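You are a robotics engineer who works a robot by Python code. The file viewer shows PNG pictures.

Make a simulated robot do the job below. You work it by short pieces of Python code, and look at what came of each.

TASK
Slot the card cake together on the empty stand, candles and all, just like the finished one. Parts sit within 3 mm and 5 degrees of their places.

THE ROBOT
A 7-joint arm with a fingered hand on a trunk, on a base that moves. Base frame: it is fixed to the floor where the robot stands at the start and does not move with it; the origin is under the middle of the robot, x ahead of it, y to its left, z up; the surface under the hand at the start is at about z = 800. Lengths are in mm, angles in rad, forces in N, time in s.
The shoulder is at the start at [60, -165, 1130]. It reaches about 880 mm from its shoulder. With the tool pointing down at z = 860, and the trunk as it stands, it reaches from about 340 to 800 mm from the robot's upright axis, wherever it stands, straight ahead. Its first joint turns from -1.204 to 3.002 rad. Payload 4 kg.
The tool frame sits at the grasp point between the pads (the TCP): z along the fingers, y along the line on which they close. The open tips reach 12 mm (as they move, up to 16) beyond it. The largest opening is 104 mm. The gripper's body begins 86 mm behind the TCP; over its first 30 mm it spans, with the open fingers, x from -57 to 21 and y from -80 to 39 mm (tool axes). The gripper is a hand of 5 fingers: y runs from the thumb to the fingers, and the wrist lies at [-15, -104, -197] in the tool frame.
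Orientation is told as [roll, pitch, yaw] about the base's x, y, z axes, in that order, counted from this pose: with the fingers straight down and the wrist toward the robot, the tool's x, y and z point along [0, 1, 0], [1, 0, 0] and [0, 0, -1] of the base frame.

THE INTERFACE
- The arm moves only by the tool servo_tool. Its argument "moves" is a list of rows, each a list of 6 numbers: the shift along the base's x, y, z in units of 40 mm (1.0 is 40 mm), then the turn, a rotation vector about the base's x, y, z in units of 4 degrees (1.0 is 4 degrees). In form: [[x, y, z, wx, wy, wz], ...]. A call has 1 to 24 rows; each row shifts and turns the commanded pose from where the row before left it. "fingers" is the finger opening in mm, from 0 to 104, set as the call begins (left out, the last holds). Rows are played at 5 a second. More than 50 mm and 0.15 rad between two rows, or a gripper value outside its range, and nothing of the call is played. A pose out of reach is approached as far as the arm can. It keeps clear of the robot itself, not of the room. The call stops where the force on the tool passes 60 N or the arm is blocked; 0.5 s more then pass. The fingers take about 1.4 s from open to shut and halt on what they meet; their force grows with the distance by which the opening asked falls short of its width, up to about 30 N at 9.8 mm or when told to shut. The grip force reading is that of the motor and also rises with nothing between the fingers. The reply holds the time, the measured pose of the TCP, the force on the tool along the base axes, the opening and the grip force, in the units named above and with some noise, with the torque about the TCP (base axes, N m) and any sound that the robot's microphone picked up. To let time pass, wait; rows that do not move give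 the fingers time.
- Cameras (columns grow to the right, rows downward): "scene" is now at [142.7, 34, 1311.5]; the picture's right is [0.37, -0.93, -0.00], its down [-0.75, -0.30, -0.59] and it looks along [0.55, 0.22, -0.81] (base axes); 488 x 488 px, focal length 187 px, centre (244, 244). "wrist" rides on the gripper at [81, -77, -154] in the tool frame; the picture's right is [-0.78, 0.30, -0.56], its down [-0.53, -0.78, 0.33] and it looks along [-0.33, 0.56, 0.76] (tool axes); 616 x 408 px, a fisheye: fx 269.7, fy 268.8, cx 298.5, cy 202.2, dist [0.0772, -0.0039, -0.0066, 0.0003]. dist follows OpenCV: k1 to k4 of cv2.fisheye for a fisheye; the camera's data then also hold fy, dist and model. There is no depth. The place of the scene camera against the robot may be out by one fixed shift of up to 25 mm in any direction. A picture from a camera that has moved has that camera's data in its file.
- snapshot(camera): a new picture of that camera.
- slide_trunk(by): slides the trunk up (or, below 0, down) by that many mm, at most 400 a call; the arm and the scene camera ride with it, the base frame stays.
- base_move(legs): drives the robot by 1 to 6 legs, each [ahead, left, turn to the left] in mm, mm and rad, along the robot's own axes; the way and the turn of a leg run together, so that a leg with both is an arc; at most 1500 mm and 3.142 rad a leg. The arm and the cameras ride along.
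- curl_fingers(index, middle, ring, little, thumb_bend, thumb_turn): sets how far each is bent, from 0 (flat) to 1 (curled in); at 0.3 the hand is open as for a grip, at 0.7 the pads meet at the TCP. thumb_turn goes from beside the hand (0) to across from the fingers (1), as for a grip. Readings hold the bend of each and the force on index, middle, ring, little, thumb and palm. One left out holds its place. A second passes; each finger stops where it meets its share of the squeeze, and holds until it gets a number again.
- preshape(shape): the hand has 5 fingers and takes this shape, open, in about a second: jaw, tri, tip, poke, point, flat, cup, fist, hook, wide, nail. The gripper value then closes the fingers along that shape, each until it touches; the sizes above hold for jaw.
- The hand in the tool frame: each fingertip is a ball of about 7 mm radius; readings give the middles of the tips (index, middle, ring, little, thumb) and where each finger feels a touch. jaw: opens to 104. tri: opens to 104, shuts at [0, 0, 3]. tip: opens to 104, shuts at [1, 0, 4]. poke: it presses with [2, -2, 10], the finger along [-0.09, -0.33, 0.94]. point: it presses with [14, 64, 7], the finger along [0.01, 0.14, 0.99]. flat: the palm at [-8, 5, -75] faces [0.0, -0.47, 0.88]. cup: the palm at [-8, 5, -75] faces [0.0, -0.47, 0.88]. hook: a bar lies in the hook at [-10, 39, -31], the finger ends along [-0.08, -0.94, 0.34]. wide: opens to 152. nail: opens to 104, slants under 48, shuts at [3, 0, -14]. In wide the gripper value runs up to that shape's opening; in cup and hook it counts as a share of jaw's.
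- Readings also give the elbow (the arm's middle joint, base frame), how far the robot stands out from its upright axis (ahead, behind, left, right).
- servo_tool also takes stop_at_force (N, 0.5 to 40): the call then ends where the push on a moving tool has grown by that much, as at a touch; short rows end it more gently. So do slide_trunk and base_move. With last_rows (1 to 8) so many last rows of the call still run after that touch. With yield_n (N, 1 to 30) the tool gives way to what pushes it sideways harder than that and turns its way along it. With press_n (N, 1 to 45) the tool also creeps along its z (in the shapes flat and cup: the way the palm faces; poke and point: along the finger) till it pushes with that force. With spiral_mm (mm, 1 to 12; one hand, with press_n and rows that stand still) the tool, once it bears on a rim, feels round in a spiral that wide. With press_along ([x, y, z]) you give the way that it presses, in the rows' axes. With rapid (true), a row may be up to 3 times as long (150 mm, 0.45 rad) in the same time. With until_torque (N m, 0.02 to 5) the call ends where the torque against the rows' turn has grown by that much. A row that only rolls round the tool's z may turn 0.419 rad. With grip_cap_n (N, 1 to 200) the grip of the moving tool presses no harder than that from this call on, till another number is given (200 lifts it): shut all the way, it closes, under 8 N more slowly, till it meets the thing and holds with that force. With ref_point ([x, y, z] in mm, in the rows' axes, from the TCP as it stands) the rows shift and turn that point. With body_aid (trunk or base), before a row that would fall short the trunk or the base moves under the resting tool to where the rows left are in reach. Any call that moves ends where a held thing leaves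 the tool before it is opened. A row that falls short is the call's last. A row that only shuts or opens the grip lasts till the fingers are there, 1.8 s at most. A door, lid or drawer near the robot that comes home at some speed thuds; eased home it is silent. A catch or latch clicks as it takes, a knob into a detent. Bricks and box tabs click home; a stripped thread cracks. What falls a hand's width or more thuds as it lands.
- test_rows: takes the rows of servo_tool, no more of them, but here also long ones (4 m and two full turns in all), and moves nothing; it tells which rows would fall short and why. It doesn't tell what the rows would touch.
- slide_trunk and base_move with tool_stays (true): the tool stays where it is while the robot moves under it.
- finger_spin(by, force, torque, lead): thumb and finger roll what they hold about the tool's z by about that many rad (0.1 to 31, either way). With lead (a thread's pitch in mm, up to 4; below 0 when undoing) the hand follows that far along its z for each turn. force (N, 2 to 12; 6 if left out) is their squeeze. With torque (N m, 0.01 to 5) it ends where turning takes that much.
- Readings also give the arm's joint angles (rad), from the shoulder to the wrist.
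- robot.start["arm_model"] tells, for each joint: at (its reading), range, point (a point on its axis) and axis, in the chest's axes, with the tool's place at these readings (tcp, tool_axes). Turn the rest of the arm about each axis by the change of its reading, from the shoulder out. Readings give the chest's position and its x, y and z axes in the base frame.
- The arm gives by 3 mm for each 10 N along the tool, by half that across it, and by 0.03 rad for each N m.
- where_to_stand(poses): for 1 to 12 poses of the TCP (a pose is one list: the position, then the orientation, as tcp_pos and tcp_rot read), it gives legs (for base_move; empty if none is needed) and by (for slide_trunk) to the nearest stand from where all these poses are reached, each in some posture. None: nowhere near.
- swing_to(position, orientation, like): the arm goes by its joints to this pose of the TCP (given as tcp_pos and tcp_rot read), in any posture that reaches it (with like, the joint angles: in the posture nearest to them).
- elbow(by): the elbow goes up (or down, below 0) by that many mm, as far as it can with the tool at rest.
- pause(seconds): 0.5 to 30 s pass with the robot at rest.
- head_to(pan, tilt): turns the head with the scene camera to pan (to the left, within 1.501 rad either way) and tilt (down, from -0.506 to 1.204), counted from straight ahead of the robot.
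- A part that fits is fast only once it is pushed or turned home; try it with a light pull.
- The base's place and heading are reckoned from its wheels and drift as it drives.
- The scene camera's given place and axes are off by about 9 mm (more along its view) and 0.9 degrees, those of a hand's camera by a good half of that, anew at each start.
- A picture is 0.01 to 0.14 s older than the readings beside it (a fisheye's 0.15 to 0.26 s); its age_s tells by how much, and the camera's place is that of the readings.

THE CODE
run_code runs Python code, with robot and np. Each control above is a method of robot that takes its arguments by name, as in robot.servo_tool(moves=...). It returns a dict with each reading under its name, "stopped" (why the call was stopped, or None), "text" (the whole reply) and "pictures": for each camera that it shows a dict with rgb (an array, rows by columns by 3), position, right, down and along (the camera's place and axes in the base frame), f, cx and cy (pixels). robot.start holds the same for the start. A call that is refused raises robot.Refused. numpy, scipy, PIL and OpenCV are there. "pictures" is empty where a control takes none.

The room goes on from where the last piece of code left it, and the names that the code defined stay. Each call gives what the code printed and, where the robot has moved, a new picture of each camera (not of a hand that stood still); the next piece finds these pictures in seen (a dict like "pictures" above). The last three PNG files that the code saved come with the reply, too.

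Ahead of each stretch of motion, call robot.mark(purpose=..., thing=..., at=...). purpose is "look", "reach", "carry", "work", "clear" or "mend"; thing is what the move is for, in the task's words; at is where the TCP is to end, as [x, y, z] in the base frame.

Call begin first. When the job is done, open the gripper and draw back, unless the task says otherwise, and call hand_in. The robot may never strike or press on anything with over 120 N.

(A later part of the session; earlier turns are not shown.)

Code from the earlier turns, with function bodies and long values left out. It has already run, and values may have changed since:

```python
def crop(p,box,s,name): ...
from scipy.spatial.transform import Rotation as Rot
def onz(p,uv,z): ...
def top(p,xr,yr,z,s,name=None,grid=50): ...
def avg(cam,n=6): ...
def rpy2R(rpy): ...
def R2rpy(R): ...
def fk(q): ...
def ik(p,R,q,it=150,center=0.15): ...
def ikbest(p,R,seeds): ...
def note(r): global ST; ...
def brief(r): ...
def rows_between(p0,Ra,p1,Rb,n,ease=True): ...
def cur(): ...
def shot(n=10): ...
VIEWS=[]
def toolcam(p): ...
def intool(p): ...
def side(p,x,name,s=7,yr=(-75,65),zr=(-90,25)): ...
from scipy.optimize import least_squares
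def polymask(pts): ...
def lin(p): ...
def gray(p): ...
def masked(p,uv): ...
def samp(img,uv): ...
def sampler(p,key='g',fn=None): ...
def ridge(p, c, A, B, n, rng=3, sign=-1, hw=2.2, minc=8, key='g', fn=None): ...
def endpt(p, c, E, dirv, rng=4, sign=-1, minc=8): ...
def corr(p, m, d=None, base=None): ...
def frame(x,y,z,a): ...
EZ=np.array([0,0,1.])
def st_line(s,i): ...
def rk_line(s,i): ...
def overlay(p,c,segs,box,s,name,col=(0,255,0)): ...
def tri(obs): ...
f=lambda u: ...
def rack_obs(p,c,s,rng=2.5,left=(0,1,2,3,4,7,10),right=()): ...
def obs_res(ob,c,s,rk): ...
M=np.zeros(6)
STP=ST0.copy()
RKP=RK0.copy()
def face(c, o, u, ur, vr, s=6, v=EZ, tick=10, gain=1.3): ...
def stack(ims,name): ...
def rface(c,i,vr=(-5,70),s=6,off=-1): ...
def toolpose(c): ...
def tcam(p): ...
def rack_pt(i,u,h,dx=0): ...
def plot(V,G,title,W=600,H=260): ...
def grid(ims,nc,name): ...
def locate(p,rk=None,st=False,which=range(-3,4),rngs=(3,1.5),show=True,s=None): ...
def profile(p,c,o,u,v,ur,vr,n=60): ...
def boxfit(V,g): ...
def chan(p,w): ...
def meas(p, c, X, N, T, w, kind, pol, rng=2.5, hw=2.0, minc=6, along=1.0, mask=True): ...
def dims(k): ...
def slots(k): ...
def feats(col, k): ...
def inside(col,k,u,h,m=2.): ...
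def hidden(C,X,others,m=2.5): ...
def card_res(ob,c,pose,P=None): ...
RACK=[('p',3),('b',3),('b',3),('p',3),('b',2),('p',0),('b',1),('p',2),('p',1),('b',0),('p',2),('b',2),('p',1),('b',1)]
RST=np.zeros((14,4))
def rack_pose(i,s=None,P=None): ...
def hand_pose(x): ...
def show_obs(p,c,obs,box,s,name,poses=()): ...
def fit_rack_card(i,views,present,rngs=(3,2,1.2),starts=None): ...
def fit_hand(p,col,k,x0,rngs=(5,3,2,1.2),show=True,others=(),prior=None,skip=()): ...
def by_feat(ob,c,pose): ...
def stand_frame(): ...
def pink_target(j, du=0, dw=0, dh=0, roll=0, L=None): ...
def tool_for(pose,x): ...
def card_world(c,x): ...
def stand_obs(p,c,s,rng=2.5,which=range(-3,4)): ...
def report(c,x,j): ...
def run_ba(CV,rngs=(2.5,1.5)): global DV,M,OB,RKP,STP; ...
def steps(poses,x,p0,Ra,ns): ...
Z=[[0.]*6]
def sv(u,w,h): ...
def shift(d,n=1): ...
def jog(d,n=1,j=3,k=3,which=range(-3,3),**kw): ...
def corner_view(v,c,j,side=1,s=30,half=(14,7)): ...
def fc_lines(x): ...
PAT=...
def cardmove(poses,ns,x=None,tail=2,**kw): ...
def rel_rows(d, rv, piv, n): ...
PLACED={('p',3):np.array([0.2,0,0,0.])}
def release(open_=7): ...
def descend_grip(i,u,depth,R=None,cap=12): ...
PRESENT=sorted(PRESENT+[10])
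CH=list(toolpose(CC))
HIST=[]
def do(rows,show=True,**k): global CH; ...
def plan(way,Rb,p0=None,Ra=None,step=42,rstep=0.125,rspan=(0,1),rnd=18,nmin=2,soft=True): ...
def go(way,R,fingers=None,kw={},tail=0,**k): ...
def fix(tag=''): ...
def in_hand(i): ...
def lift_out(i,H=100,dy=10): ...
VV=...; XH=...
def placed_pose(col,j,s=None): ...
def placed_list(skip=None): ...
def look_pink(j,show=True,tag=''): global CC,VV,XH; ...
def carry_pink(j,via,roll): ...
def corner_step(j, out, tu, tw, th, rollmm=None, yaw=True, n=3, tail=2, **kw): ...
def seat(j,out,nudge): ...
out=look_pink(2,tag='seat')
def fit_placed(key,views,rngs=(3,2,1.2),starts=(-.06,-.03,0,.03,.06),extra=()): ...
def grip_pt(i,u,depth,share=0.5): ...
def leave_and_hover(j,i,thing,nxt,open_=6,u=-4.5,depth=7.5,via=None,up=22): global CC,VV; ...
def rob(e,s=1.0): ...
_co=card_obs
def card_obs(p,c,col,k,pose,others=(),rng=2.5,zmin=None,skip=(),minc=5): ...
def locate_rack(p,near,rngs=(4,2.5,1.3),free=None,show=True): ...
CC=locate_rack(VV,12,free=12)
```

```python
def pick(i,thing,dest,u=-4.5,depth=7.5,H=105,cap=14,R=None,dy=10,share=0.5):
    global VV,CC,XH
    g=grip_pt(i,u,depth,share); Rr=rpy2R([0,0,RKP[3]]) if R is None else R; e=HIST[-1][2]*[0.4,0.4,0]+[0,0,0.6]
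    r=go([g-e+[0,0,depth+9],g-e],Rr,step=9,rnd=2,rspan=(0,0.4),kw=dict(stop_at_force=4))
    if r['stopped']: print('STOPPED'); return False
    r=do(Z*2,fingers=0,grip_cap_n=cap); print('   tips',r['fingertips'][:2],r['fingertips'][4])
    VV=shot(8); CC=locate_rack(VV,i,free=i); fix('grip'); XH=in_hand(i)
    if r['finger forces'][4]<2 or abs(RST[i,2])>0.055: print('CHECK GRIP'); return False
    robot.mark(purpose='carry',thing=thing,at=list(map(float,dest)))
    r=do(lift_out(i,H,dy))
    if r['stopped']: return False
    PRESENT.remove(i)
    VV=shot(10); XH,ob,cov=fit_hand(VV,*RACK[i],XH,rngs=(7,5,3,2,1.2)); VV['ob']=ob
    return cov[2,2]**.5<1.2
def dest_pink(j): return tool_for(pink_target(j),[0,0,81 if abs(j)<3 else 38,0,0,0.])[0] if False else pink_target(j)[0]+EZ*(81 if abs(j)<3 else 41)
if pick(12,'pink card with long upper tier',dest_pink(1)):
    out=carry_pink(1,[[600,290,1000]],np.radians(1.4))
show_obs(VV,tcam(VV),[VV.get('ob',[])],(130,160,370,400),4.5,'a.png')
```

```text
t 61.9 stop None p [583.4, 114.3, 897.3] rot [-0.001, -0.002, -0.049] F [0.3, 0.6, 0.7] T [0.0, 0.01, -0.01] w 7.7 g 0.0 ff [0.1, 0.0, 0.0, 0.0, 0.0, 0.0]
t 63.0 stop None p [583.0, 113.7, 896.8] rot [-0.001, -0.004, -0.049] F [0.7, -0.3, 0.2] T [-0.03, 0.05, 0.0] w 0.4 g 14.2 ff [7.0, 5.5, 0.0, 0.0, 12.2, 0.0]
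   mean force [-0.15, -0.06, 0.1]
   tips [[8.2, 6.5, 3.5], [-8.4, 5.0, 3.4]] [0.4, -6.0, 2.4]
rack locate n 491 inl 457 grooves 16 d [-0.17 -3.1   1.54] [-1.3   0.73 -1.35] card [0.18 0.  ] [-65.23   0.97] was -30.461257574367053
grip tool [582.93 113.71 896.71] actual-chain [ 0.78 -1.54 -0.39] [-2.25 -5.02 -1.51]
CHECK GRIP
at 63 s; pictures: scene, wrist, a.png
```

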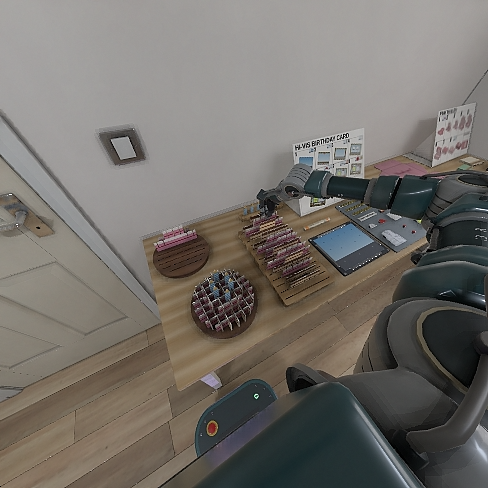

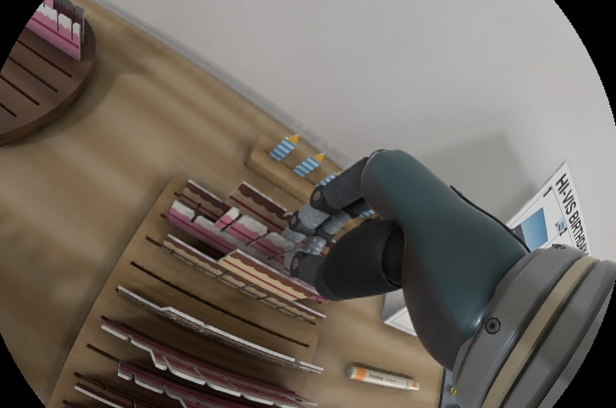

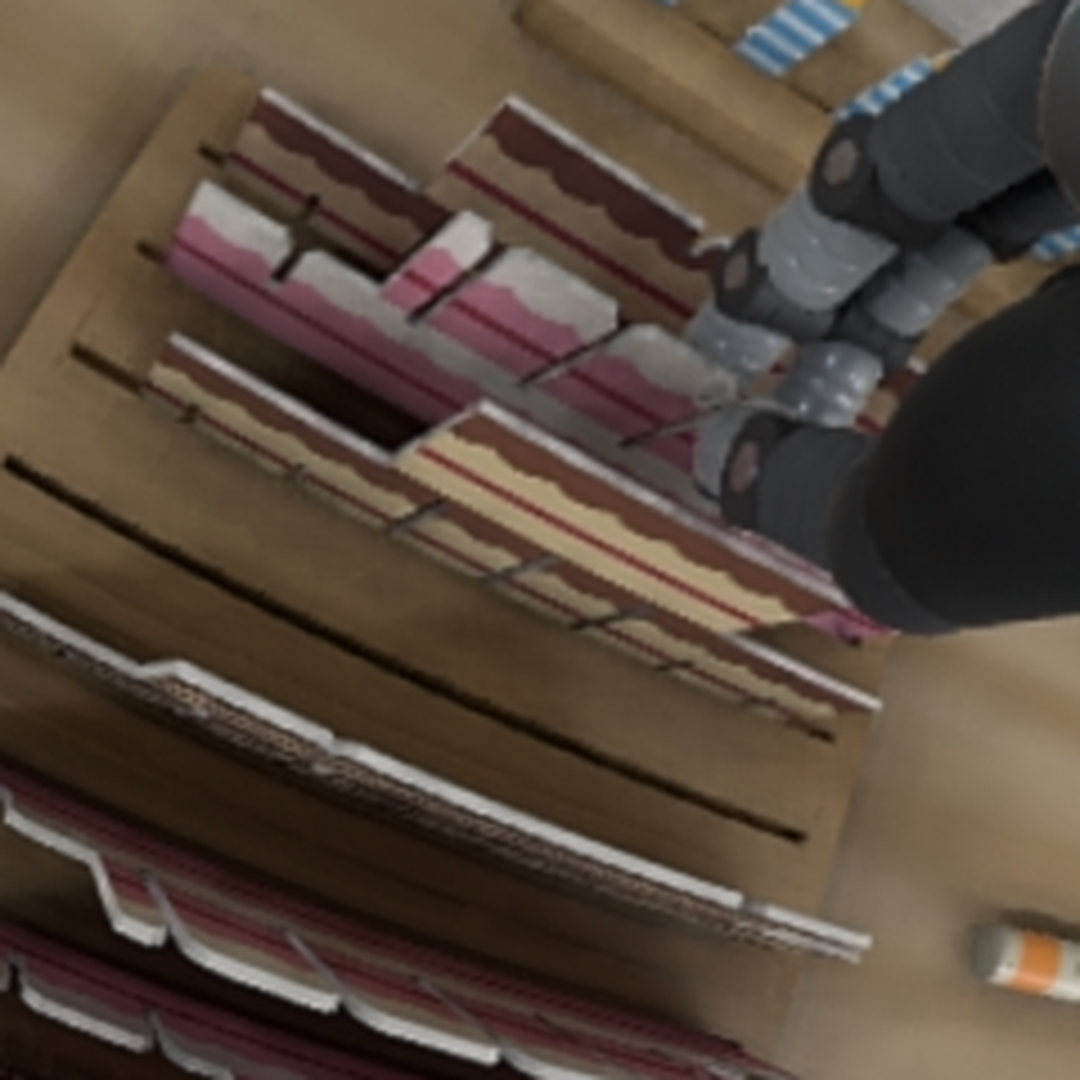

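```python
def lean_from_tool(i,p_):
    o,ex,ey=frame(*RKP[:4]); b=rack_pt(i,0,-PAT['Dr']); return ((p_-b)@ex)/(p_[2]-3.5-b[2])
def after_grip(i):
    global VV,CC,XH
    VV=shot(8); RST[i,1]=0; RST[i,2]=lean_from_tool(i,toolpose(corr(VV,M))[0]); CC=locate_rack(VV,i,free=i,rngs=(2.5,2,1.3)); p_,R_=fix('grip'); XH=in_hand(i)
    print('   lean from tool %.0f'%(lean_from_tool(i,p_)*1000))
def lift(i,thing,dest,H=105,dy=10):
    global VV,XH
    robot.mark(purpose='carry',thing=thing,at=list(map(float,dest)))
    r=do(lift_out(i,H,dy))
    if r['stopped']: return False
    PRESENT.remove(i)
    VV=shot(10); best=None
    for dt in (0,0.03,0.06,-0.03):
        x0=XH.copy(); x0[3]+=dt; x0[1]-=dt*(x0[2]-3.5); x,ob,cov=fit_hand(VV,*RACK[i],x0,rngs=(4,3,2,1.2),show=False); sc=(np.abs(card_res(ob,tcam(VV),hand_pose(x)))<0.3).sum()
        if best is None or sc>best[0]: best=(sc,x)
    XH,ob,cov=fit_hand(VV,*RACK[i],best[1],rngs=(1.5,1.2)); VV['ob']=ob
    return cov[2,2]**.5<1.2
def pick(i,thing,dest,u=-4.5,depth=7.5,H=105,cap=14,R=None,dy=10,share=0.5):
    g=grip_pt(i,u,depth,share); Rr=rpy2R([0,0,RKP[3]]) if R is None else R; e=HIST[-1][2]*[0.4,0.4,0]
    r=go([g-e+[0,0,depth+9],g-e],Rr,step=9,rnd=2,rspan=(0,0.4),kw=dict(stop_at_force=4))
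    if r['stopped']: print('STOPPED'); return False
    r=do(Z*2,fingers=0,grip_cap_n=cap); print('   tips',r['fingertips'][:2],r['fingertips'][4])
    after_grip(i)
    if r['finger forces'][4]<2 or abs(RST[i,2])>0.055: print('CHECK GRIP'); return False
    return lift(i,thing,dest,H,dy)
after_grip(12)
if abs(RST[12,2])<0.05 and lift(12,'pink card with long upper tier',dest_pink(1)):
    out=carry_pink(1,[[600,290,1000]],np.radians(1.4))
show_obs(VV,tcam(VV),[VV.get('ob',[])],(130,160,370,400),4.5,'a.png')
```

```text
rack locate n 576 inl 558 grooves 16 d [-0.25 -3.    1.49] [-1.29  0.74 -1.38] card [-0.47  0.02] [-2.71  1.29] was 9.005234461558048
grip tool [582.93 113.72 896.68] actual-chain [ 0.79 -1.53 -0.41] [-2.33 -4.93 -1.56]
   lean from tool -6
t 65.2 stop None p [583.2, 124.9, 1002.8] rot [-0.001, -0.002, -0.049] F [0.2, -0.3, 0.0] T [0.0, -0.02, 0.01] w 0.0 g 13.4 ff [6.3, 6.1, 0.0, 0.0, 12.4, 0.0]
hand fit t [ 5.23 -3.79 79.58] deg [ 2.94 -0.16 -1.6 ] sd [0.07 0.08 0.26] [0.04 0.09 0.03] n 274 inl 262 mad 0.046
t 68.3 stop None p [655.4, 445.4, 921.7] rot [-0.021, -0.056, -0.049] F [-0.2, -0.4, -0.6] T [-0.02, 0.01, -0.01] w 0.0 g 14.1 ff [6.2, 5.7, 0.0, 0.0, 12.1, 0.1]
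locate n 48 rms 0.07 d [ 1.29 -0.02  2.18] [-0.89  0.83 -1.55]
hand fit t [ 3.33 -7.29 79.8 ] deg [ 5.53 -1.3  -0.44] sd [0.07 0.06 0.21] [0.04 0.08 0.03] n 315 inl 315 mad 0.049
hover tool [656.1  445.21 921.25] actual-chain [-0.1  -0.33  0.03] [ 0.03 -2.48  0.18]
left corner (u,w,h) [-3.88 -4.52  8.04]  right corner [-3.68 -7.97 15.47]  lean deg 2.47
at 68 s; pictures: scene, wrist, a.png
```

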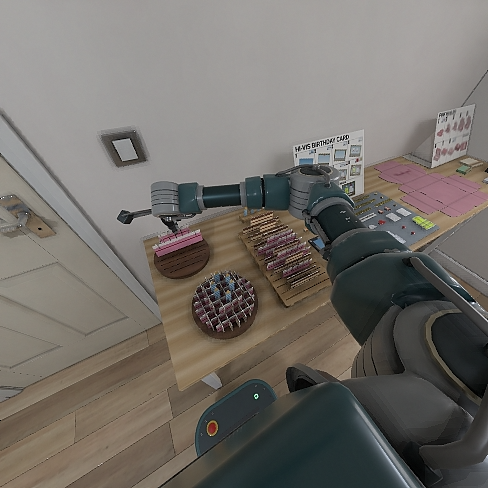

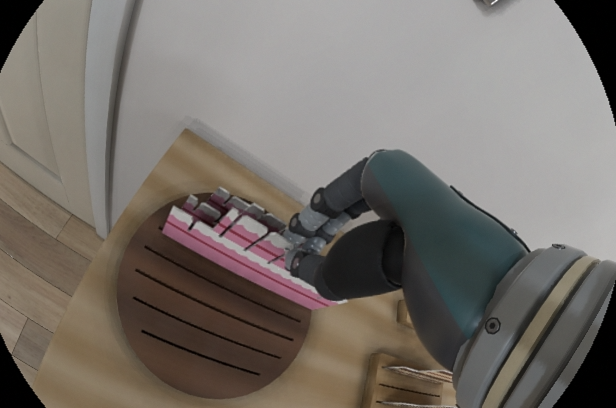

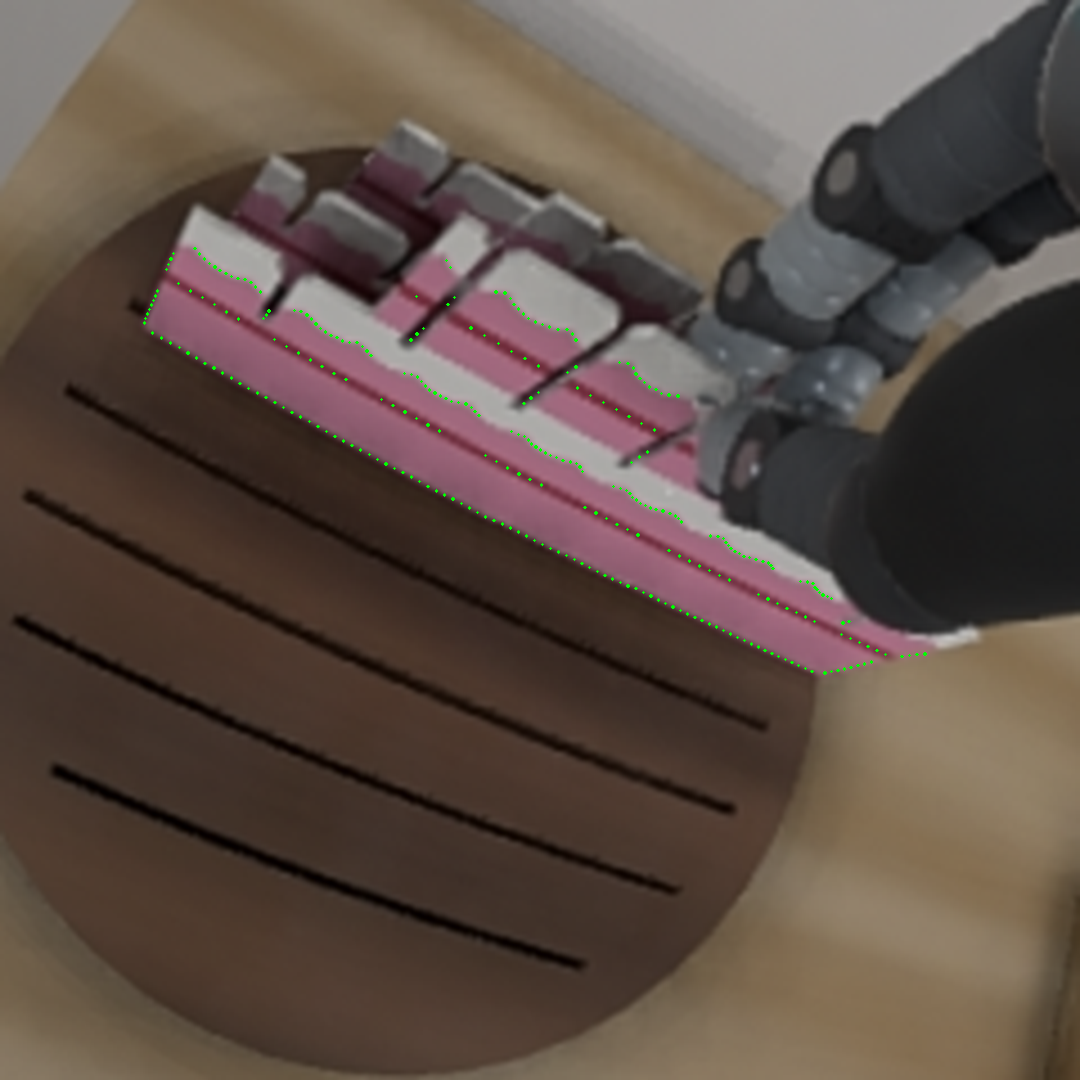

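```python
def corner_step(j,out,tu,tw,th,rollmm=None,yaw=True,lean=False,n=3,tail=2,pre=0.5,**kw):
    Lc,Rc=out; L=dims(abs(j))[0]; o,ex,ey=stand_frame(); t,R=card_world(CC,XH); piv=t+R@[L,0,-PAT['Ds']]
    rv=np.zeros(3)
    if yaw: rv+=EZ*(Lc[1]-Rc[1])/(2*L)
    if rollmm is not None: rv+=ex*((Rc[2]-Lc[2])-rollmm)/(2*L)
    if lean: rv+=-ey*(R[:,2]@ex)
    d=sv(tu-Lc[0],tw-Lc[1],th-Lc[2])
    if lean:
        last=sv(0,0.8,-3.2); rows=rel_rows(d-last,rv,piv,n)+shift(last,2)
    else: rows=rel_rows(d,rv,piv,n)
    return do(rows+Z*tail,**kw)
fit_placed(('p',2),[(VV,CC)],extra=[('p',1,card_world(CC,XH))])
corner_step(1,out,-1.6,-0.6,2.8,rollmm=4,lean=True)
out=look_pink(1,tag='near')
```

```text
('p', 2) inl 51 / 57 shift [0.49 0.04] lean mrad 8
t 69.7 stop None p [657.5, 444.6, 914.8] rot [-0.001, -0.095, -0.036] F [-0.7, -0.5, -0.9] T [-0.02, -0.02, 0.02] w 0.0 g 14.6 ff [6.1, 5.8, 0.0, 0.0, 12.0, 0.0]
   mean force [-0.36, 0.24, -0.14]
locate n 48 rms 0.08 d [ 1.   -0.96 -0.2 ] [ 0.55  0.39 -1.01]
hand fit t [ 4.2  -7.01 80.22] deg [ 5.25 -0.74 -1.66] sd [0.08 0.07 0.25] [0.04 0.09 0.03] n 309 inl 309 mad 0.060
near tool [658.2  444.73 913.85] actual-chain [ 0.29 -1.2  -0.39] [-0.23 -1.23 -6.58]
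left corner (u,w,h) [-1.55 -1.18  2.7 ]  right corner [-1.52  1.13  5.19]  lean deg -0.25
at 70 s; pictures: scene, wrist
```

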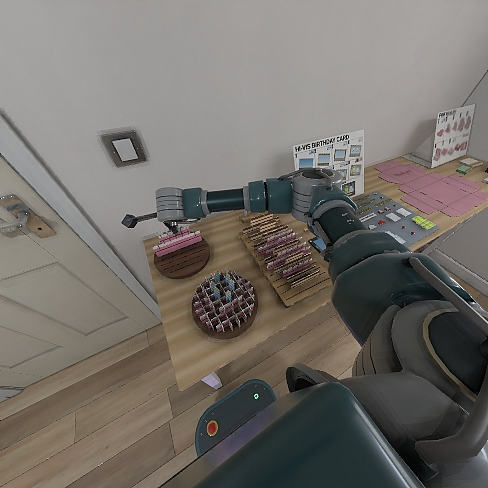

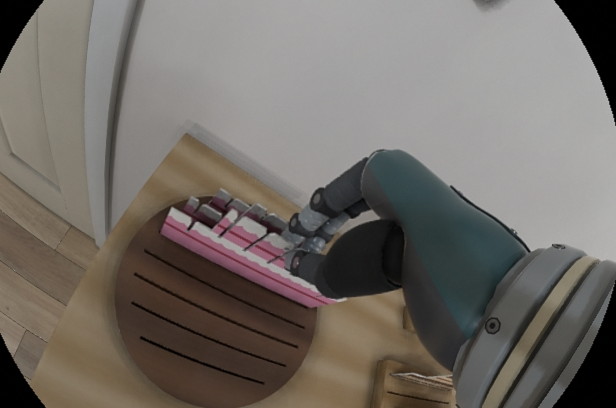

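```python
corner_step(1,out,-1.6,-0.35,1.1,rollmm=4,n=2)
out=look_pink(1,tag='near2'); print(ST['fingertips'],ST['bend'])
```

```text
t 70.6 stop None p [657.0, 446.0, 912.9] rot [-0.012, -0.096, -0.045] F [0.5, 0.1, -0.1] T [-0.01, 0.01, -0.02] w 0.0 g 13.9 ff [6.2, 5.7, 0.1, 0.0, 12.0, 0.1]
   mean force [-0.01, -0.11, -0.09]
locate n 48 rms 0.06 d [0.44 0.02 0.68] [-0.18  0.44 -0.52]
hand fit t [ 4.21 -7.02 80.09] deg [ 5.21 -0.75 -1.7 ] sd [0.08 0.07 0.25] [0.04 0.09 0.03] n 309 inl 309 mad 0.048
near2 tool [657.29 446.64 913.54] actual-chain [-0.26 -0.06  0.11] [-1.19 -3.92 -2.34]
left corner (u,w,h) [-0.54 -1.13  1.64]  right corner [-0.49 -0.3   5.82]  lean deg -0.43
[[8.6, 5.1, 3.9], [-8.7, 5.9, 4.0], [-25.0, -3.6, -65.0], [-37.2, -5.0, -69.8], [0.2, -5.5, 2.9]] [0.7, 0.7, 1.0, 1.0, 0.7, 1.0]
at 71 s; pictures: scene, wrist
```

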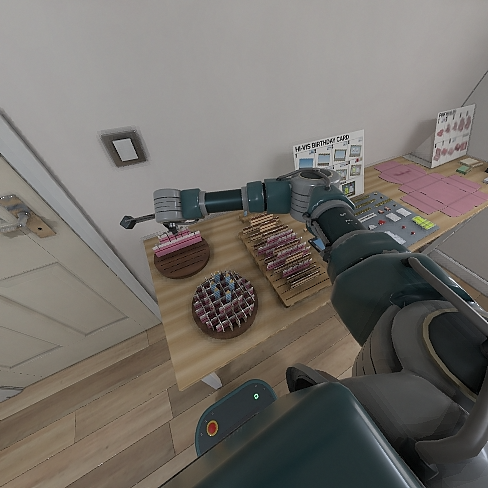

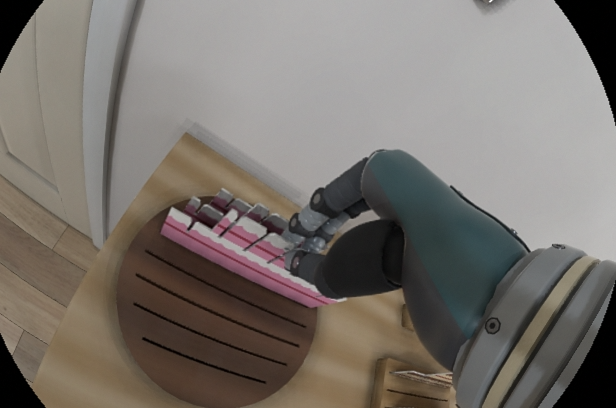

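```python
def dip(j,out,tries=3):
    for n in range(tries+1):
        Lc,Rc=out
        if Lc[2]<-0.9: return out
        err=0.05-Lc[1]
        if abs(err)<0.3 or (0<err<0.75 and Lc[2]>0.6):
            if Lc[2]<0.25 and n>0 and abs(err)>=0.3: break
            do(shift(sv(-0.0,err*0.8,-0.4*max(Lc[2],0)))+shift(sv(0,err*0.2+0.1,-0.6*max(Lc[2],0)-0.5))+shift(sv(0,0.1,-1.8))+Z*2,show=False)
            out=look_pink(j,show=False,tag='dip'); return out
        if n==tries: break
        do(shift(sv(min(0,-1.0-Lc[0]),err*0.9,min(0.7-Lc[2],0)*0.8 if Lc[2]>0.3 else 0.5))+Z*2,show=False); out=look_pink(j,show=False,tag='edge')
    return out
out=dip(1,out)
grid([corner_view(VV,CC,1,s=24),corner_view(VV,CC,1,-1,s=24)],2,'a.png')
```

```text
edge tool [657.55 445.74 911.81] actual-chain [-1.04 -0.47 -0.86] [-2.22 -3.18 -2.17]
left corner (u,w,h) [-1.37 -0.55 -0.24]  right corner [-1.32  0.1   3.74]  lean deg -0.47
edge tool [658.27 445.74 913.07] actual-chain [-0.86 -0.47 -0.11] [-2.41 -4.61 -2.28]
left corner (u,w,h) [-1.53 -0.04  0.99]  right corner [-1.47  0.72  5.34]  lean deg -0.43
dip tool [659.12 445.87 910.02] actual-chain [-0.31 -0.33  0.13] [-2.43 -4.1  -1.84]
left corner (u,w,h) [-1.39 -0.03 -2.09]  right corner [-1.33  1.17  2.28]  lean deg -0.07
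at 73 s; pictures: scene, wrist, a.png
```

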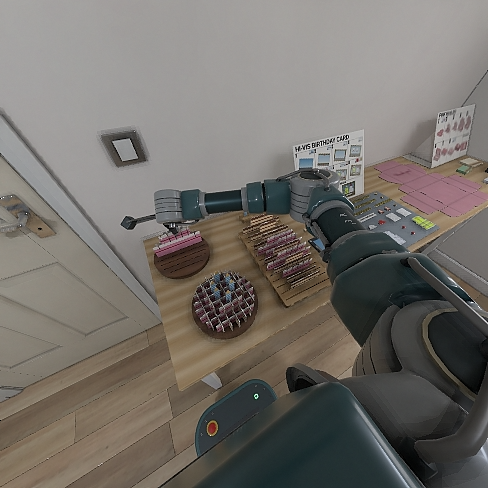

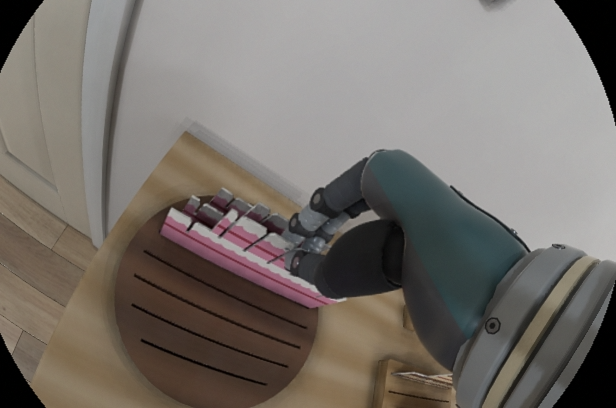

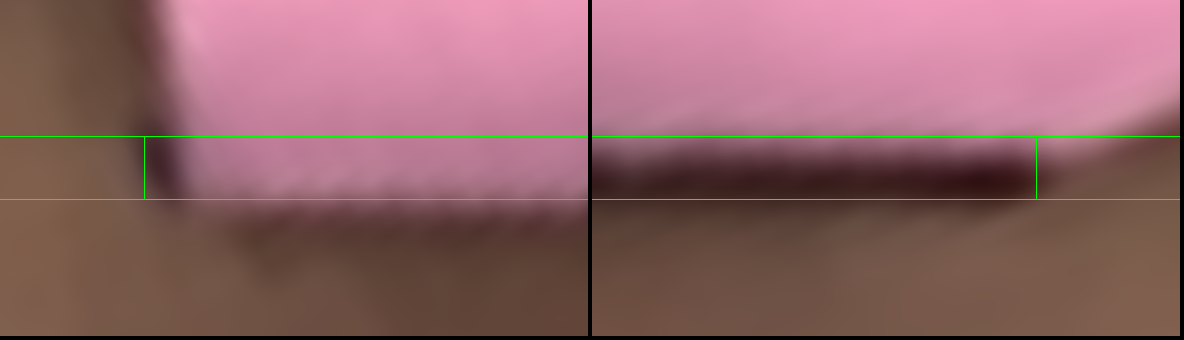

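```python
def finish(j,out):
    Lc,Rc=out
    corner_step(j,out,0.5,0.0,Lc[2]-max(Rc[2]-1.6,0)*0.7,n=2,show=False); out=look_pink(j,show=False,tag='slide'); Lc,Rc=out
    if Lc[2]<-1 and Lc[0]>-1.0 and abs(Rc[1])<0.9:
        seat(j,out,max(0.35-Lc[0],0.15)); out=look_pink(j,show=False,tag='seat')
    return out
out=finish(1,out)
```

```text
slide tool [658.85 448.48 909.75] actual-chain [-0.02  0.38  0.33] [ 0.18 -2.55 -3.04]
left corner (u,w,h) [ 0.43  0.19 -3.01]  right corner [0.53 0.11 2.85]  lean deg -0.02
t 75.9 stop stopped in row 7: the force on the tool changed by as much as was asked; the commanded pose now lies on the row's line, as far along as the tool got p [658.2, 446.0, 904.3] rot [0.016, -0.098, -0.055] F [0.1, -0.2, -0.4] T [-0.01, 0.04, 0.01] w 0.0 g 13.8 ff [6.1, 6.3, 0.0, 0.2, 12.0, 0.0]
seat tool [659.77 445.6  903.44] actual-chain [ 1.57 -0.4  -0.86] [-1.67 -0.54  1.87]
left corner (u,w,h) [ 0.39  0.13 -6.54]  right corner [ 0.39  0.26 -6.03]  lean deg 0.53
at 76 s; pictures: scene, wrist
```

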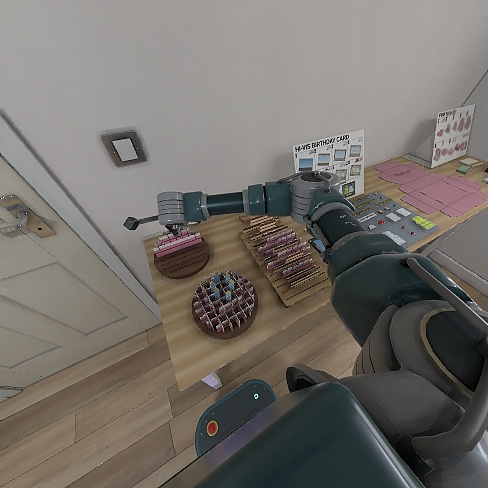

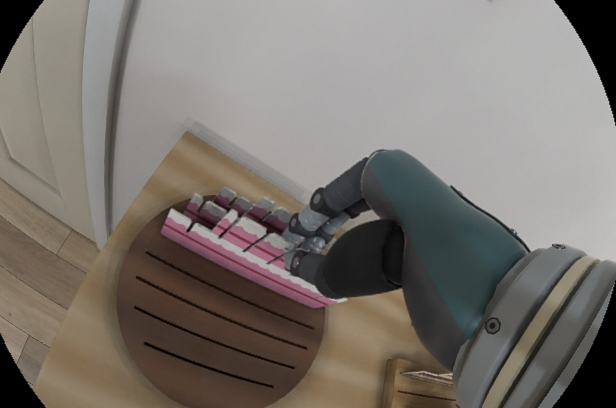

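```python
def seat(j,out,nudge):
    Lc,Rc=out; L=dims(abs(j))[0]; o,ex,ey=stand_frame(); t,R=card_world(CC,XH); piv=t+R@[L,0,-PAT['Ds']]
    d1=min(max(Rc[2],0)+1.8,PAT['Ds']+Lc[2]-1.5); lean=R[:,2]@ex; H=PAT['H2'] if abs(j)<3 else PAT['H1']
    rows=shift(sv(nudge,0,-0.1))+shift(sv(0.2,0,-d1),2)
    rows+=rel_rows(sv(-nudge*0.6-0.5,-lean*H*0.8,-PAT['Ds']+0.3-(Lc[2]-d1-0.1)),ex*(Rc[2]-Lc[2])/(2*L),piv,3)
    return do(rows+Z,stop_at_force=9)
CH=list(toolpose(CC))
do(shift(sv(0,-0.7,-3.0),2)+Z); out=look_pink(1,show=False,tag='seat')
if max(out[0][2],out[1][2])<-8:
    leave_and_hover(1,5,'pink card with long upper tier','longest pink card',open_=4.5,via=[[630,390,945]])
    print(grip_pt(5,-4.5,7.5))
```

```text
t 76.7 stop None p [658.0, 446.7, 901.5] rot [0.017, -0.1, -0.054] F [-0.9, -0.9, 1.9] T [-0.03, -0.05, 0.0] w 0.0 g 13.7 ff [6.0, 8.5, 0.0, 0.0, 12.3, 0.1]
seat tool [659.22 446.2  902.84] actual-chain [0.15 0.58 2.4 ] [ 0.56 -0.88  0.04]
left corner (u,w,h) [ 0.36  0.22 -7.88]  right corner [ 0.36  0.21 -6.3 ]  lean deg 0.20
at 77 s; pictures: scene, wrist
```

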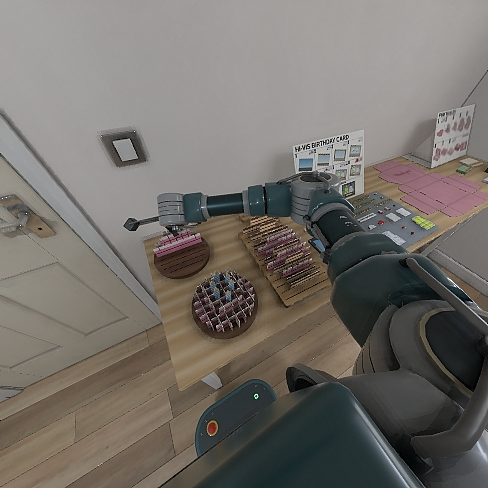

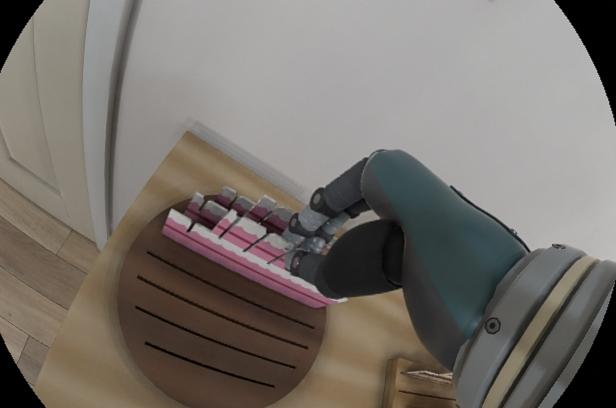

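```python
print(ST['text'])
fit_placed(('p',2),[(VV,CC)],extra=[('p',1,card_world(CC,XH))],starts=(-.06,-.03,0,.03,.06,.09))
for v in VIEWS[-4:-1]:
    c=locate(v,st=True,show=False); fit_placed(('p',2),[(v,c)],extra=[('p',1,card_world(c,XH))],starts=(-.06,-.03,0,.03,.06,.09))
fit_placed(('p',2),[(VV,CC)],extra=[('p',1,card_world(CC,XH))],starts=(-.06,-.03,0,.03,.06,.09))
show_obs(VV,CC,[],(160,160,360,320),6,'a.png',[('p',2,placed_pose('p',2)),('p',1,card_world(CC,XH))])
crop(VV,(160,160,360,320),6,'b.png')
Sx=avg('scene',4); crop(Sx,(135,190,225,280),12,'c.png')
```

```text
clock: 76.7
tcp_pos: [658.0, 446.7, 901.5]
tcp_rot: [0.017, -0.1, -0.054]
contact_force: [-0.9, -0.9, 1.9]
ft_torque: [-0.03, -0.05, 0.0]
width: 0.0
grip_force: 13.7
shape: tri
bend: [0.7, 0.7, 1.0, 1.0, 0.7, 1.0]
finger forces: [6.0, 8.5, 0.0, 0.0, 12.3, 0.1]
fingertips: [[8.6, 5.1, 3.9], [-8.7, 5.9, 4.0], [-25.0, -3.6, -65.0], [-37.2, -5.0, -69.8], [0.2, -5.5, 2.9]]
touch: [[8.7, 1.4, 4.3], [-9.1, 0.8, 2.9], -, -, [0.5, -0.9, 3.5]]
joint angles: [1.319, 0.572, -1.576, 1.653, -2.52, 1.182, -1.801]
elbow: [367.6, 166.5, 1133.4]
joints allow a turn about the tool's z of: [2.269, -0.698]
trunk travel left (down, up): [-702.0, 208.0]
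robot x, y, heading: [17.4, 500.9, -0.007]
stands out: [680.0, 240.0, 240.0, 400.0]
chest position: [25.5, 498.9, 1206.8]
chest axes: [[1.0, -0.0059, -0.0025], [0.0059, 1.0, 0.0021], [0.0025, -0.0021, 1.0]]
head pan, tilt: [-0.497, 0.85]
('p', 2) inl 60 / 60 shift [0.26 0.13] lean mrad 45
('p', 2) inl 46 / 51 shift [ 0.19 -0.1 ] lean mrad 5
('p', 2) inl 43 / 43 shift [0.31 0.04] lean mrad 3
('p', 2) inl 55 / 56 shift [0.2  0.01] lean mrad 43
('p', 2) inl 60 / 60 shift [0.23 0.13] lean mrad 45
scene pos sd [0. 0. 0.] noise 0.6081187035982308
at 77 s; pictures: a.png, b.png, c.png
```

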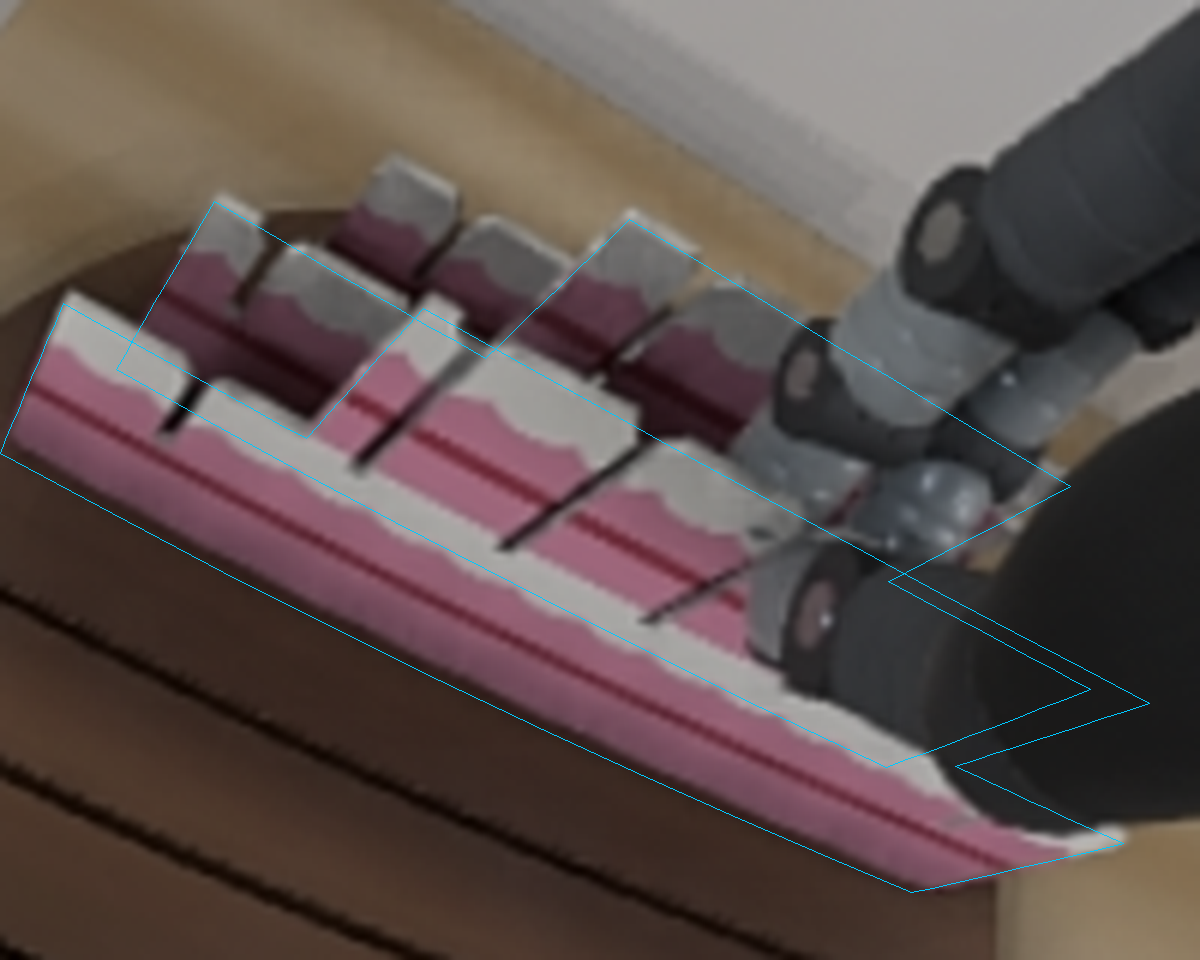

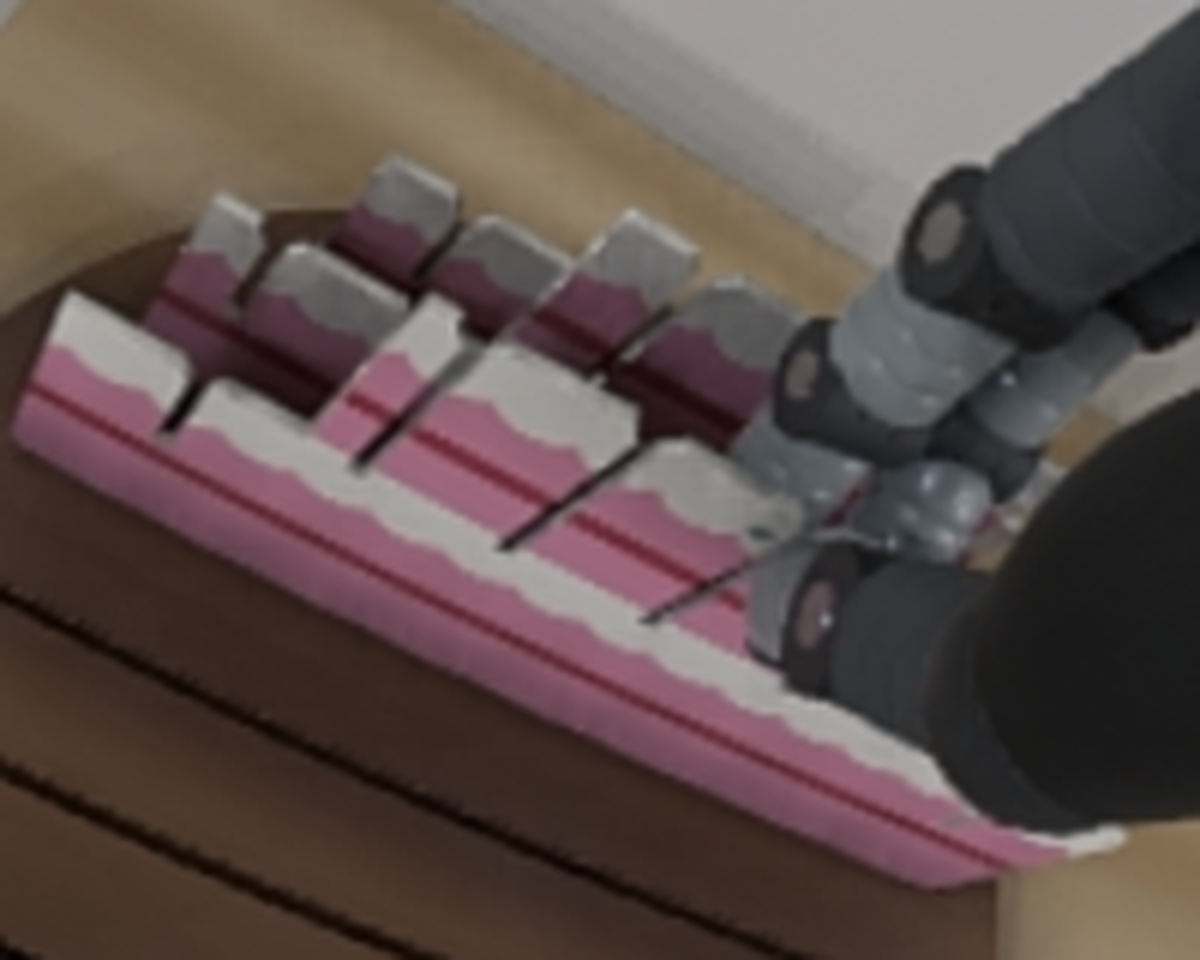

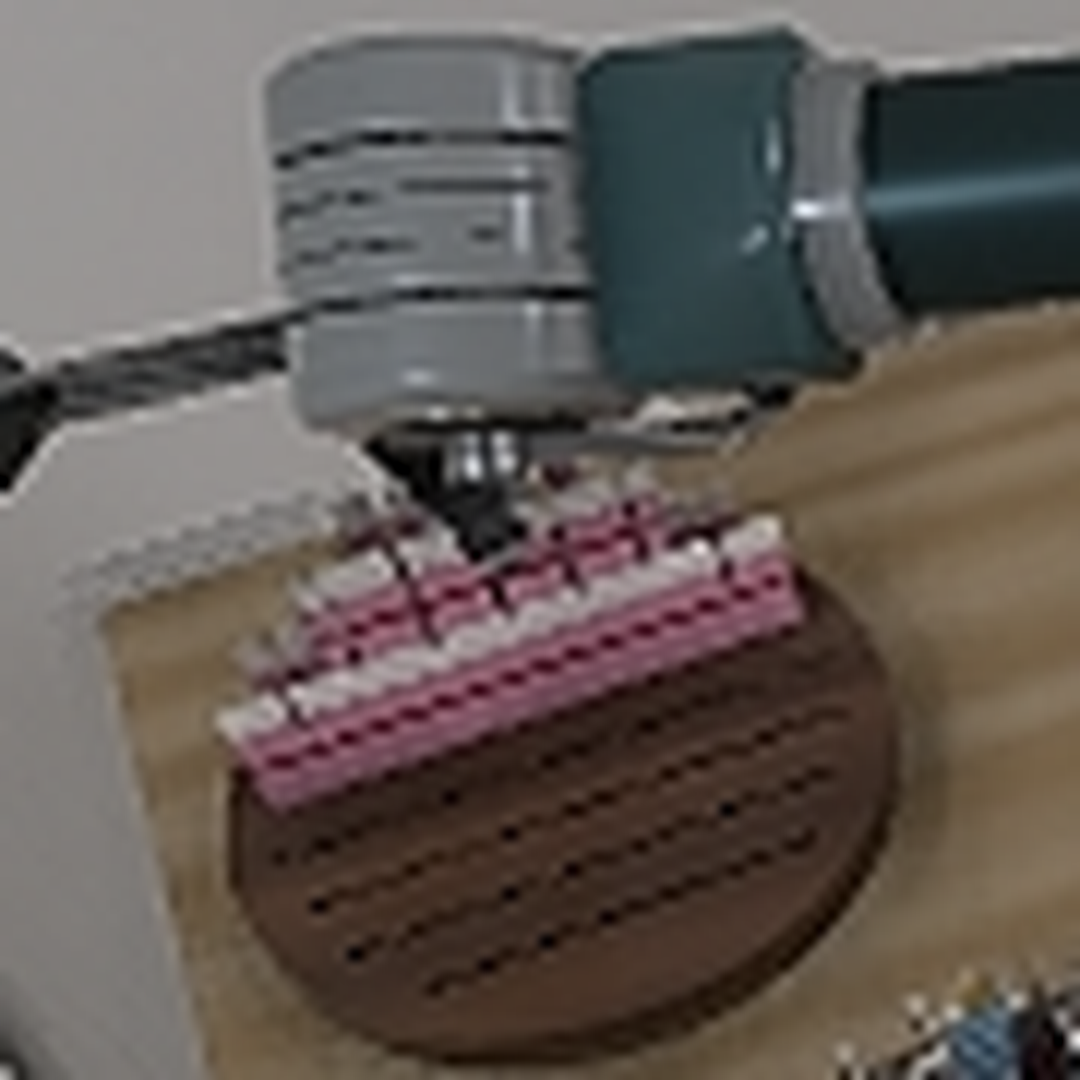

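```python
PLACED['p',1]=np.array([0.2,0,0,0.])
robot.mark(purpose='clear',thing='pink card with long upper tier',at=list(map(float,CH[0]+[0,0,35])))
CH=list(toolpose(CC))
do(shift(sv(0,-0.3,2.0))+Z,fingers=4.5)
do(shift([0,0,3])+shift([0,0,6])+shift([0,0,12])+shift([0,0,9]),show=False)
VV=shot(8); VV['which']=range(-3,1); CC=locate(VV,st=True); fix('up'); fit_placed(('p',1),[(VV,CC)]); fit_placed(('p',2),[(VV,CC)])
def full_fit(p,c,col,k,pose,others=(),rngs=(2,1.2),zmin=None,skip=('bot',)):
    t,R=pose; x=np.zeros(6); P_=lambda x:(t+x[:3],Rot.from_rotvec(x[3:]).as_matrix()@R)
    for rng in rngs:
        ob=card_obs(p,c,col,k,P_(x),others,rng,zmin=zmin,skip=skip)
        so=least_squares(lambda x:np.r_[rob(card_res(ob,c,P_(x))/0.15,1.3),x/[3,3,3,.1,.1,.1]],x,x_scale=[1,1,1,.02,.02,.02]); x=so.x
    return P_(x),ob,np.sqrt(np.diag(np.linalg.inv(so.jac.T@so.jac)))
def pink_report(pose,j):
    t,R=pose; o,ex,ey=stand_frame(); L=dims(abs(j))[0]; B=np.array([ey,ex,EZ]); g=o+ex*22*j
    print('pink',j,'left',B@(t+R@[L,0,-PAT['Ds']]-g)-[L,0,0],'right',B@(t+R@[-L,0,-PAT['Ds']]-g)+[L,0,0],'lean %.0f'%(1000*R[:,2]@ex))
pose,ob,sd=full_fit(VV,CC,'p',1,placed_pose('p',1),zmin=STP[2]+2); pink_report(pose,1); print(sd[:3])
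show_obs(VV,CC,[ob],(140,160,360,350),5,'a.png')
```

```text
t 77.6 stop None p [659.0, 446.4, 904.3] rot [0.017, -0.1, -0.054] F [-1.0, 0.6, 2.1] T [-0.02, -0.02, -0.01] w 2.6 g 0.0 ff [0.0, 1.2, 0.0, 0.0, 0.1, 0.1]
locate n 48 rms 0.07 d [0.78 0.16 0.35] [-0.39  0.61 -0.71]
up tool [659.75 444.87 933.5 ] actual-chain [ 0.82 -1.34 -1.34] [0.74 0.97 0.84]
('p', 1) inl 270 / 272 shift [-0.15  0.08] lean mrad 3
('p', 2) inl 78 / 78 shift [ 0.26 -0.03] lean mrad 38
pink 1 left [-0.09  0.09 -9.37] right [-0.09  0.01 -9.49] lean 3
[0.08 0.09 0.24]
at 79 s; pictures: scene, wrist, a.png
```

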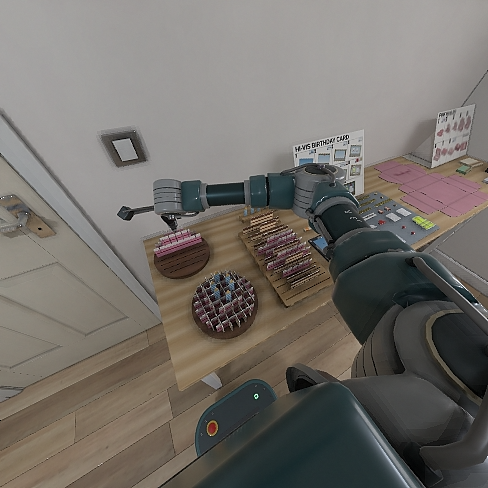

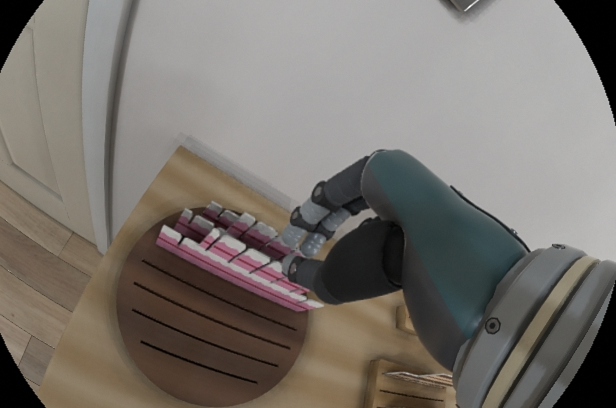

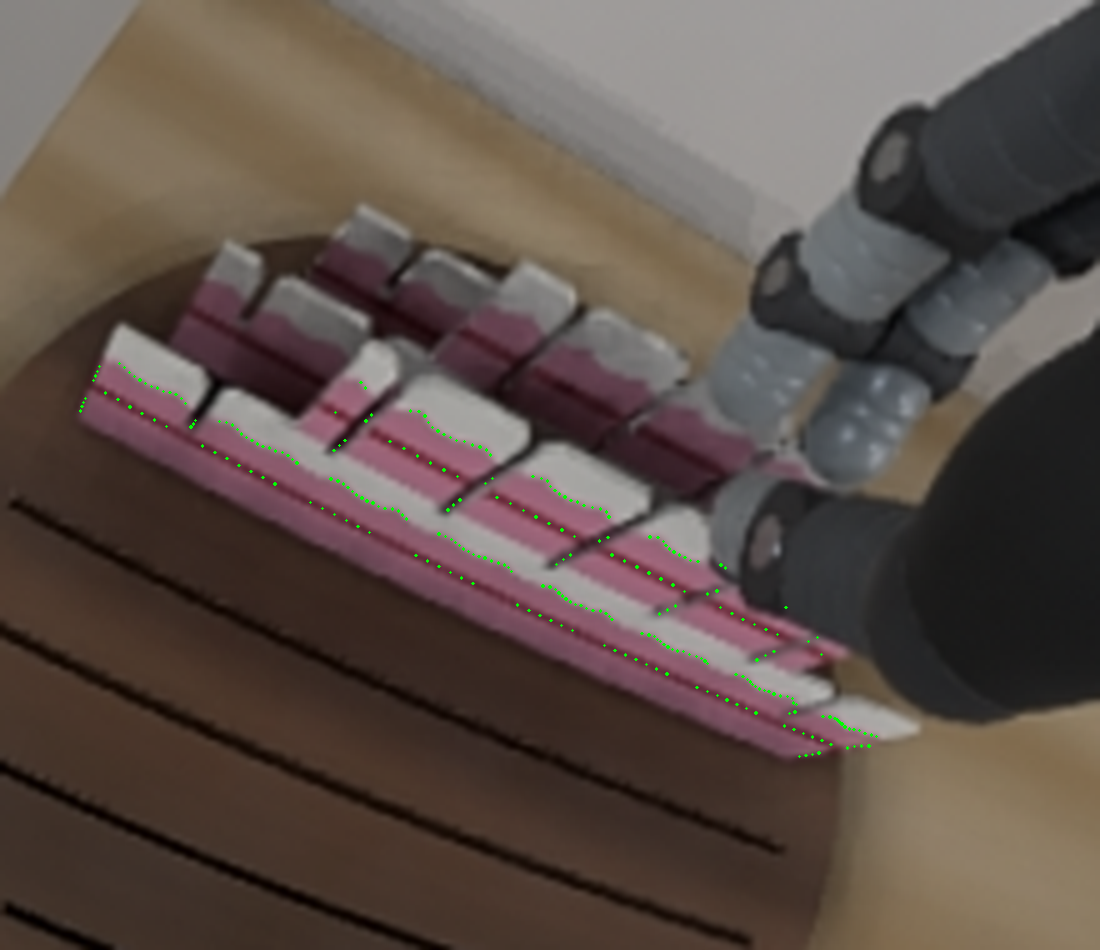

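```python
g=grip_pt(5,-11,7.5); Rr=rpy2R([0,0,RKP[3]])
robot.mark(purpose='reach',thing='longest pink card',at=list(map(float,g)))
r=note(robot.preshape(shape='tip')); print(r['fingertips'],r['bend'])
go([[620,370,955],g+[10,45,48],g+[0,0,22]],Rr,fingers=7,rspan=(0.05,0.8),rnd=12); print(ST['fingertips'],ST['bend'])
VV=shot(10); CC=locate_rack(VV,5,free=5); fix('rack hover'); print(grip_pt(5,-11,7.5))
im=show_obs(VV,CC,[],(170,140,400,340),5,'a.png',[(*RACK[i],rack_pose(i)) for i in (5,)])
side(VV,ST['fingertips'][0][0]+7,'b.png')
```

```text
[[1.3, 56.7, 3.4], [-9.5, -5.0, -44.6], [-24.5, -6.9, -56.5], [-35.9, -8.3, -62.4], [0.4, -59.8, 1.5]] [0.31, 0.91, 0.95, 0.96, 0.31, 0.97]
t 82.8 stop None p [416.7, 114.9, 915.4] rot [0.001, 0.0, -0.047] F [-0.2, -0.1, -0.5] T [0.0, 0.0, -0.02] w 4.9 g 0.1 ff [0.1, 0.1, 0.0, 0.0, 0.1, 0.0]
[[0.6, 9.9, 3.7], [-8.9, -3.5, -47.3], [-25.4, -7.4, -54.7], [-35.9, -8.3, -62.4], [0.1, -12.2, 4.4]] [0.67, 0.93, 0.95, 0.96, 0.69, 1.0]
rack locate n 1065 inl 1042 grooves 31 d [1.19 0.93 1.  ] [0.11 1.07 0.03] card [-0.27 -0.06] [-26.9   -1.63] was -24.24192964517053
rack hover tool [415.38 116.42 917.32] actual-chain [ 0.5   0.38 -2.37] [ 3.45  0.31 -0.55]
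[414.8  115.8  897.69]
at 83 s; pictures: scene, wrist, a.png, b.png
```

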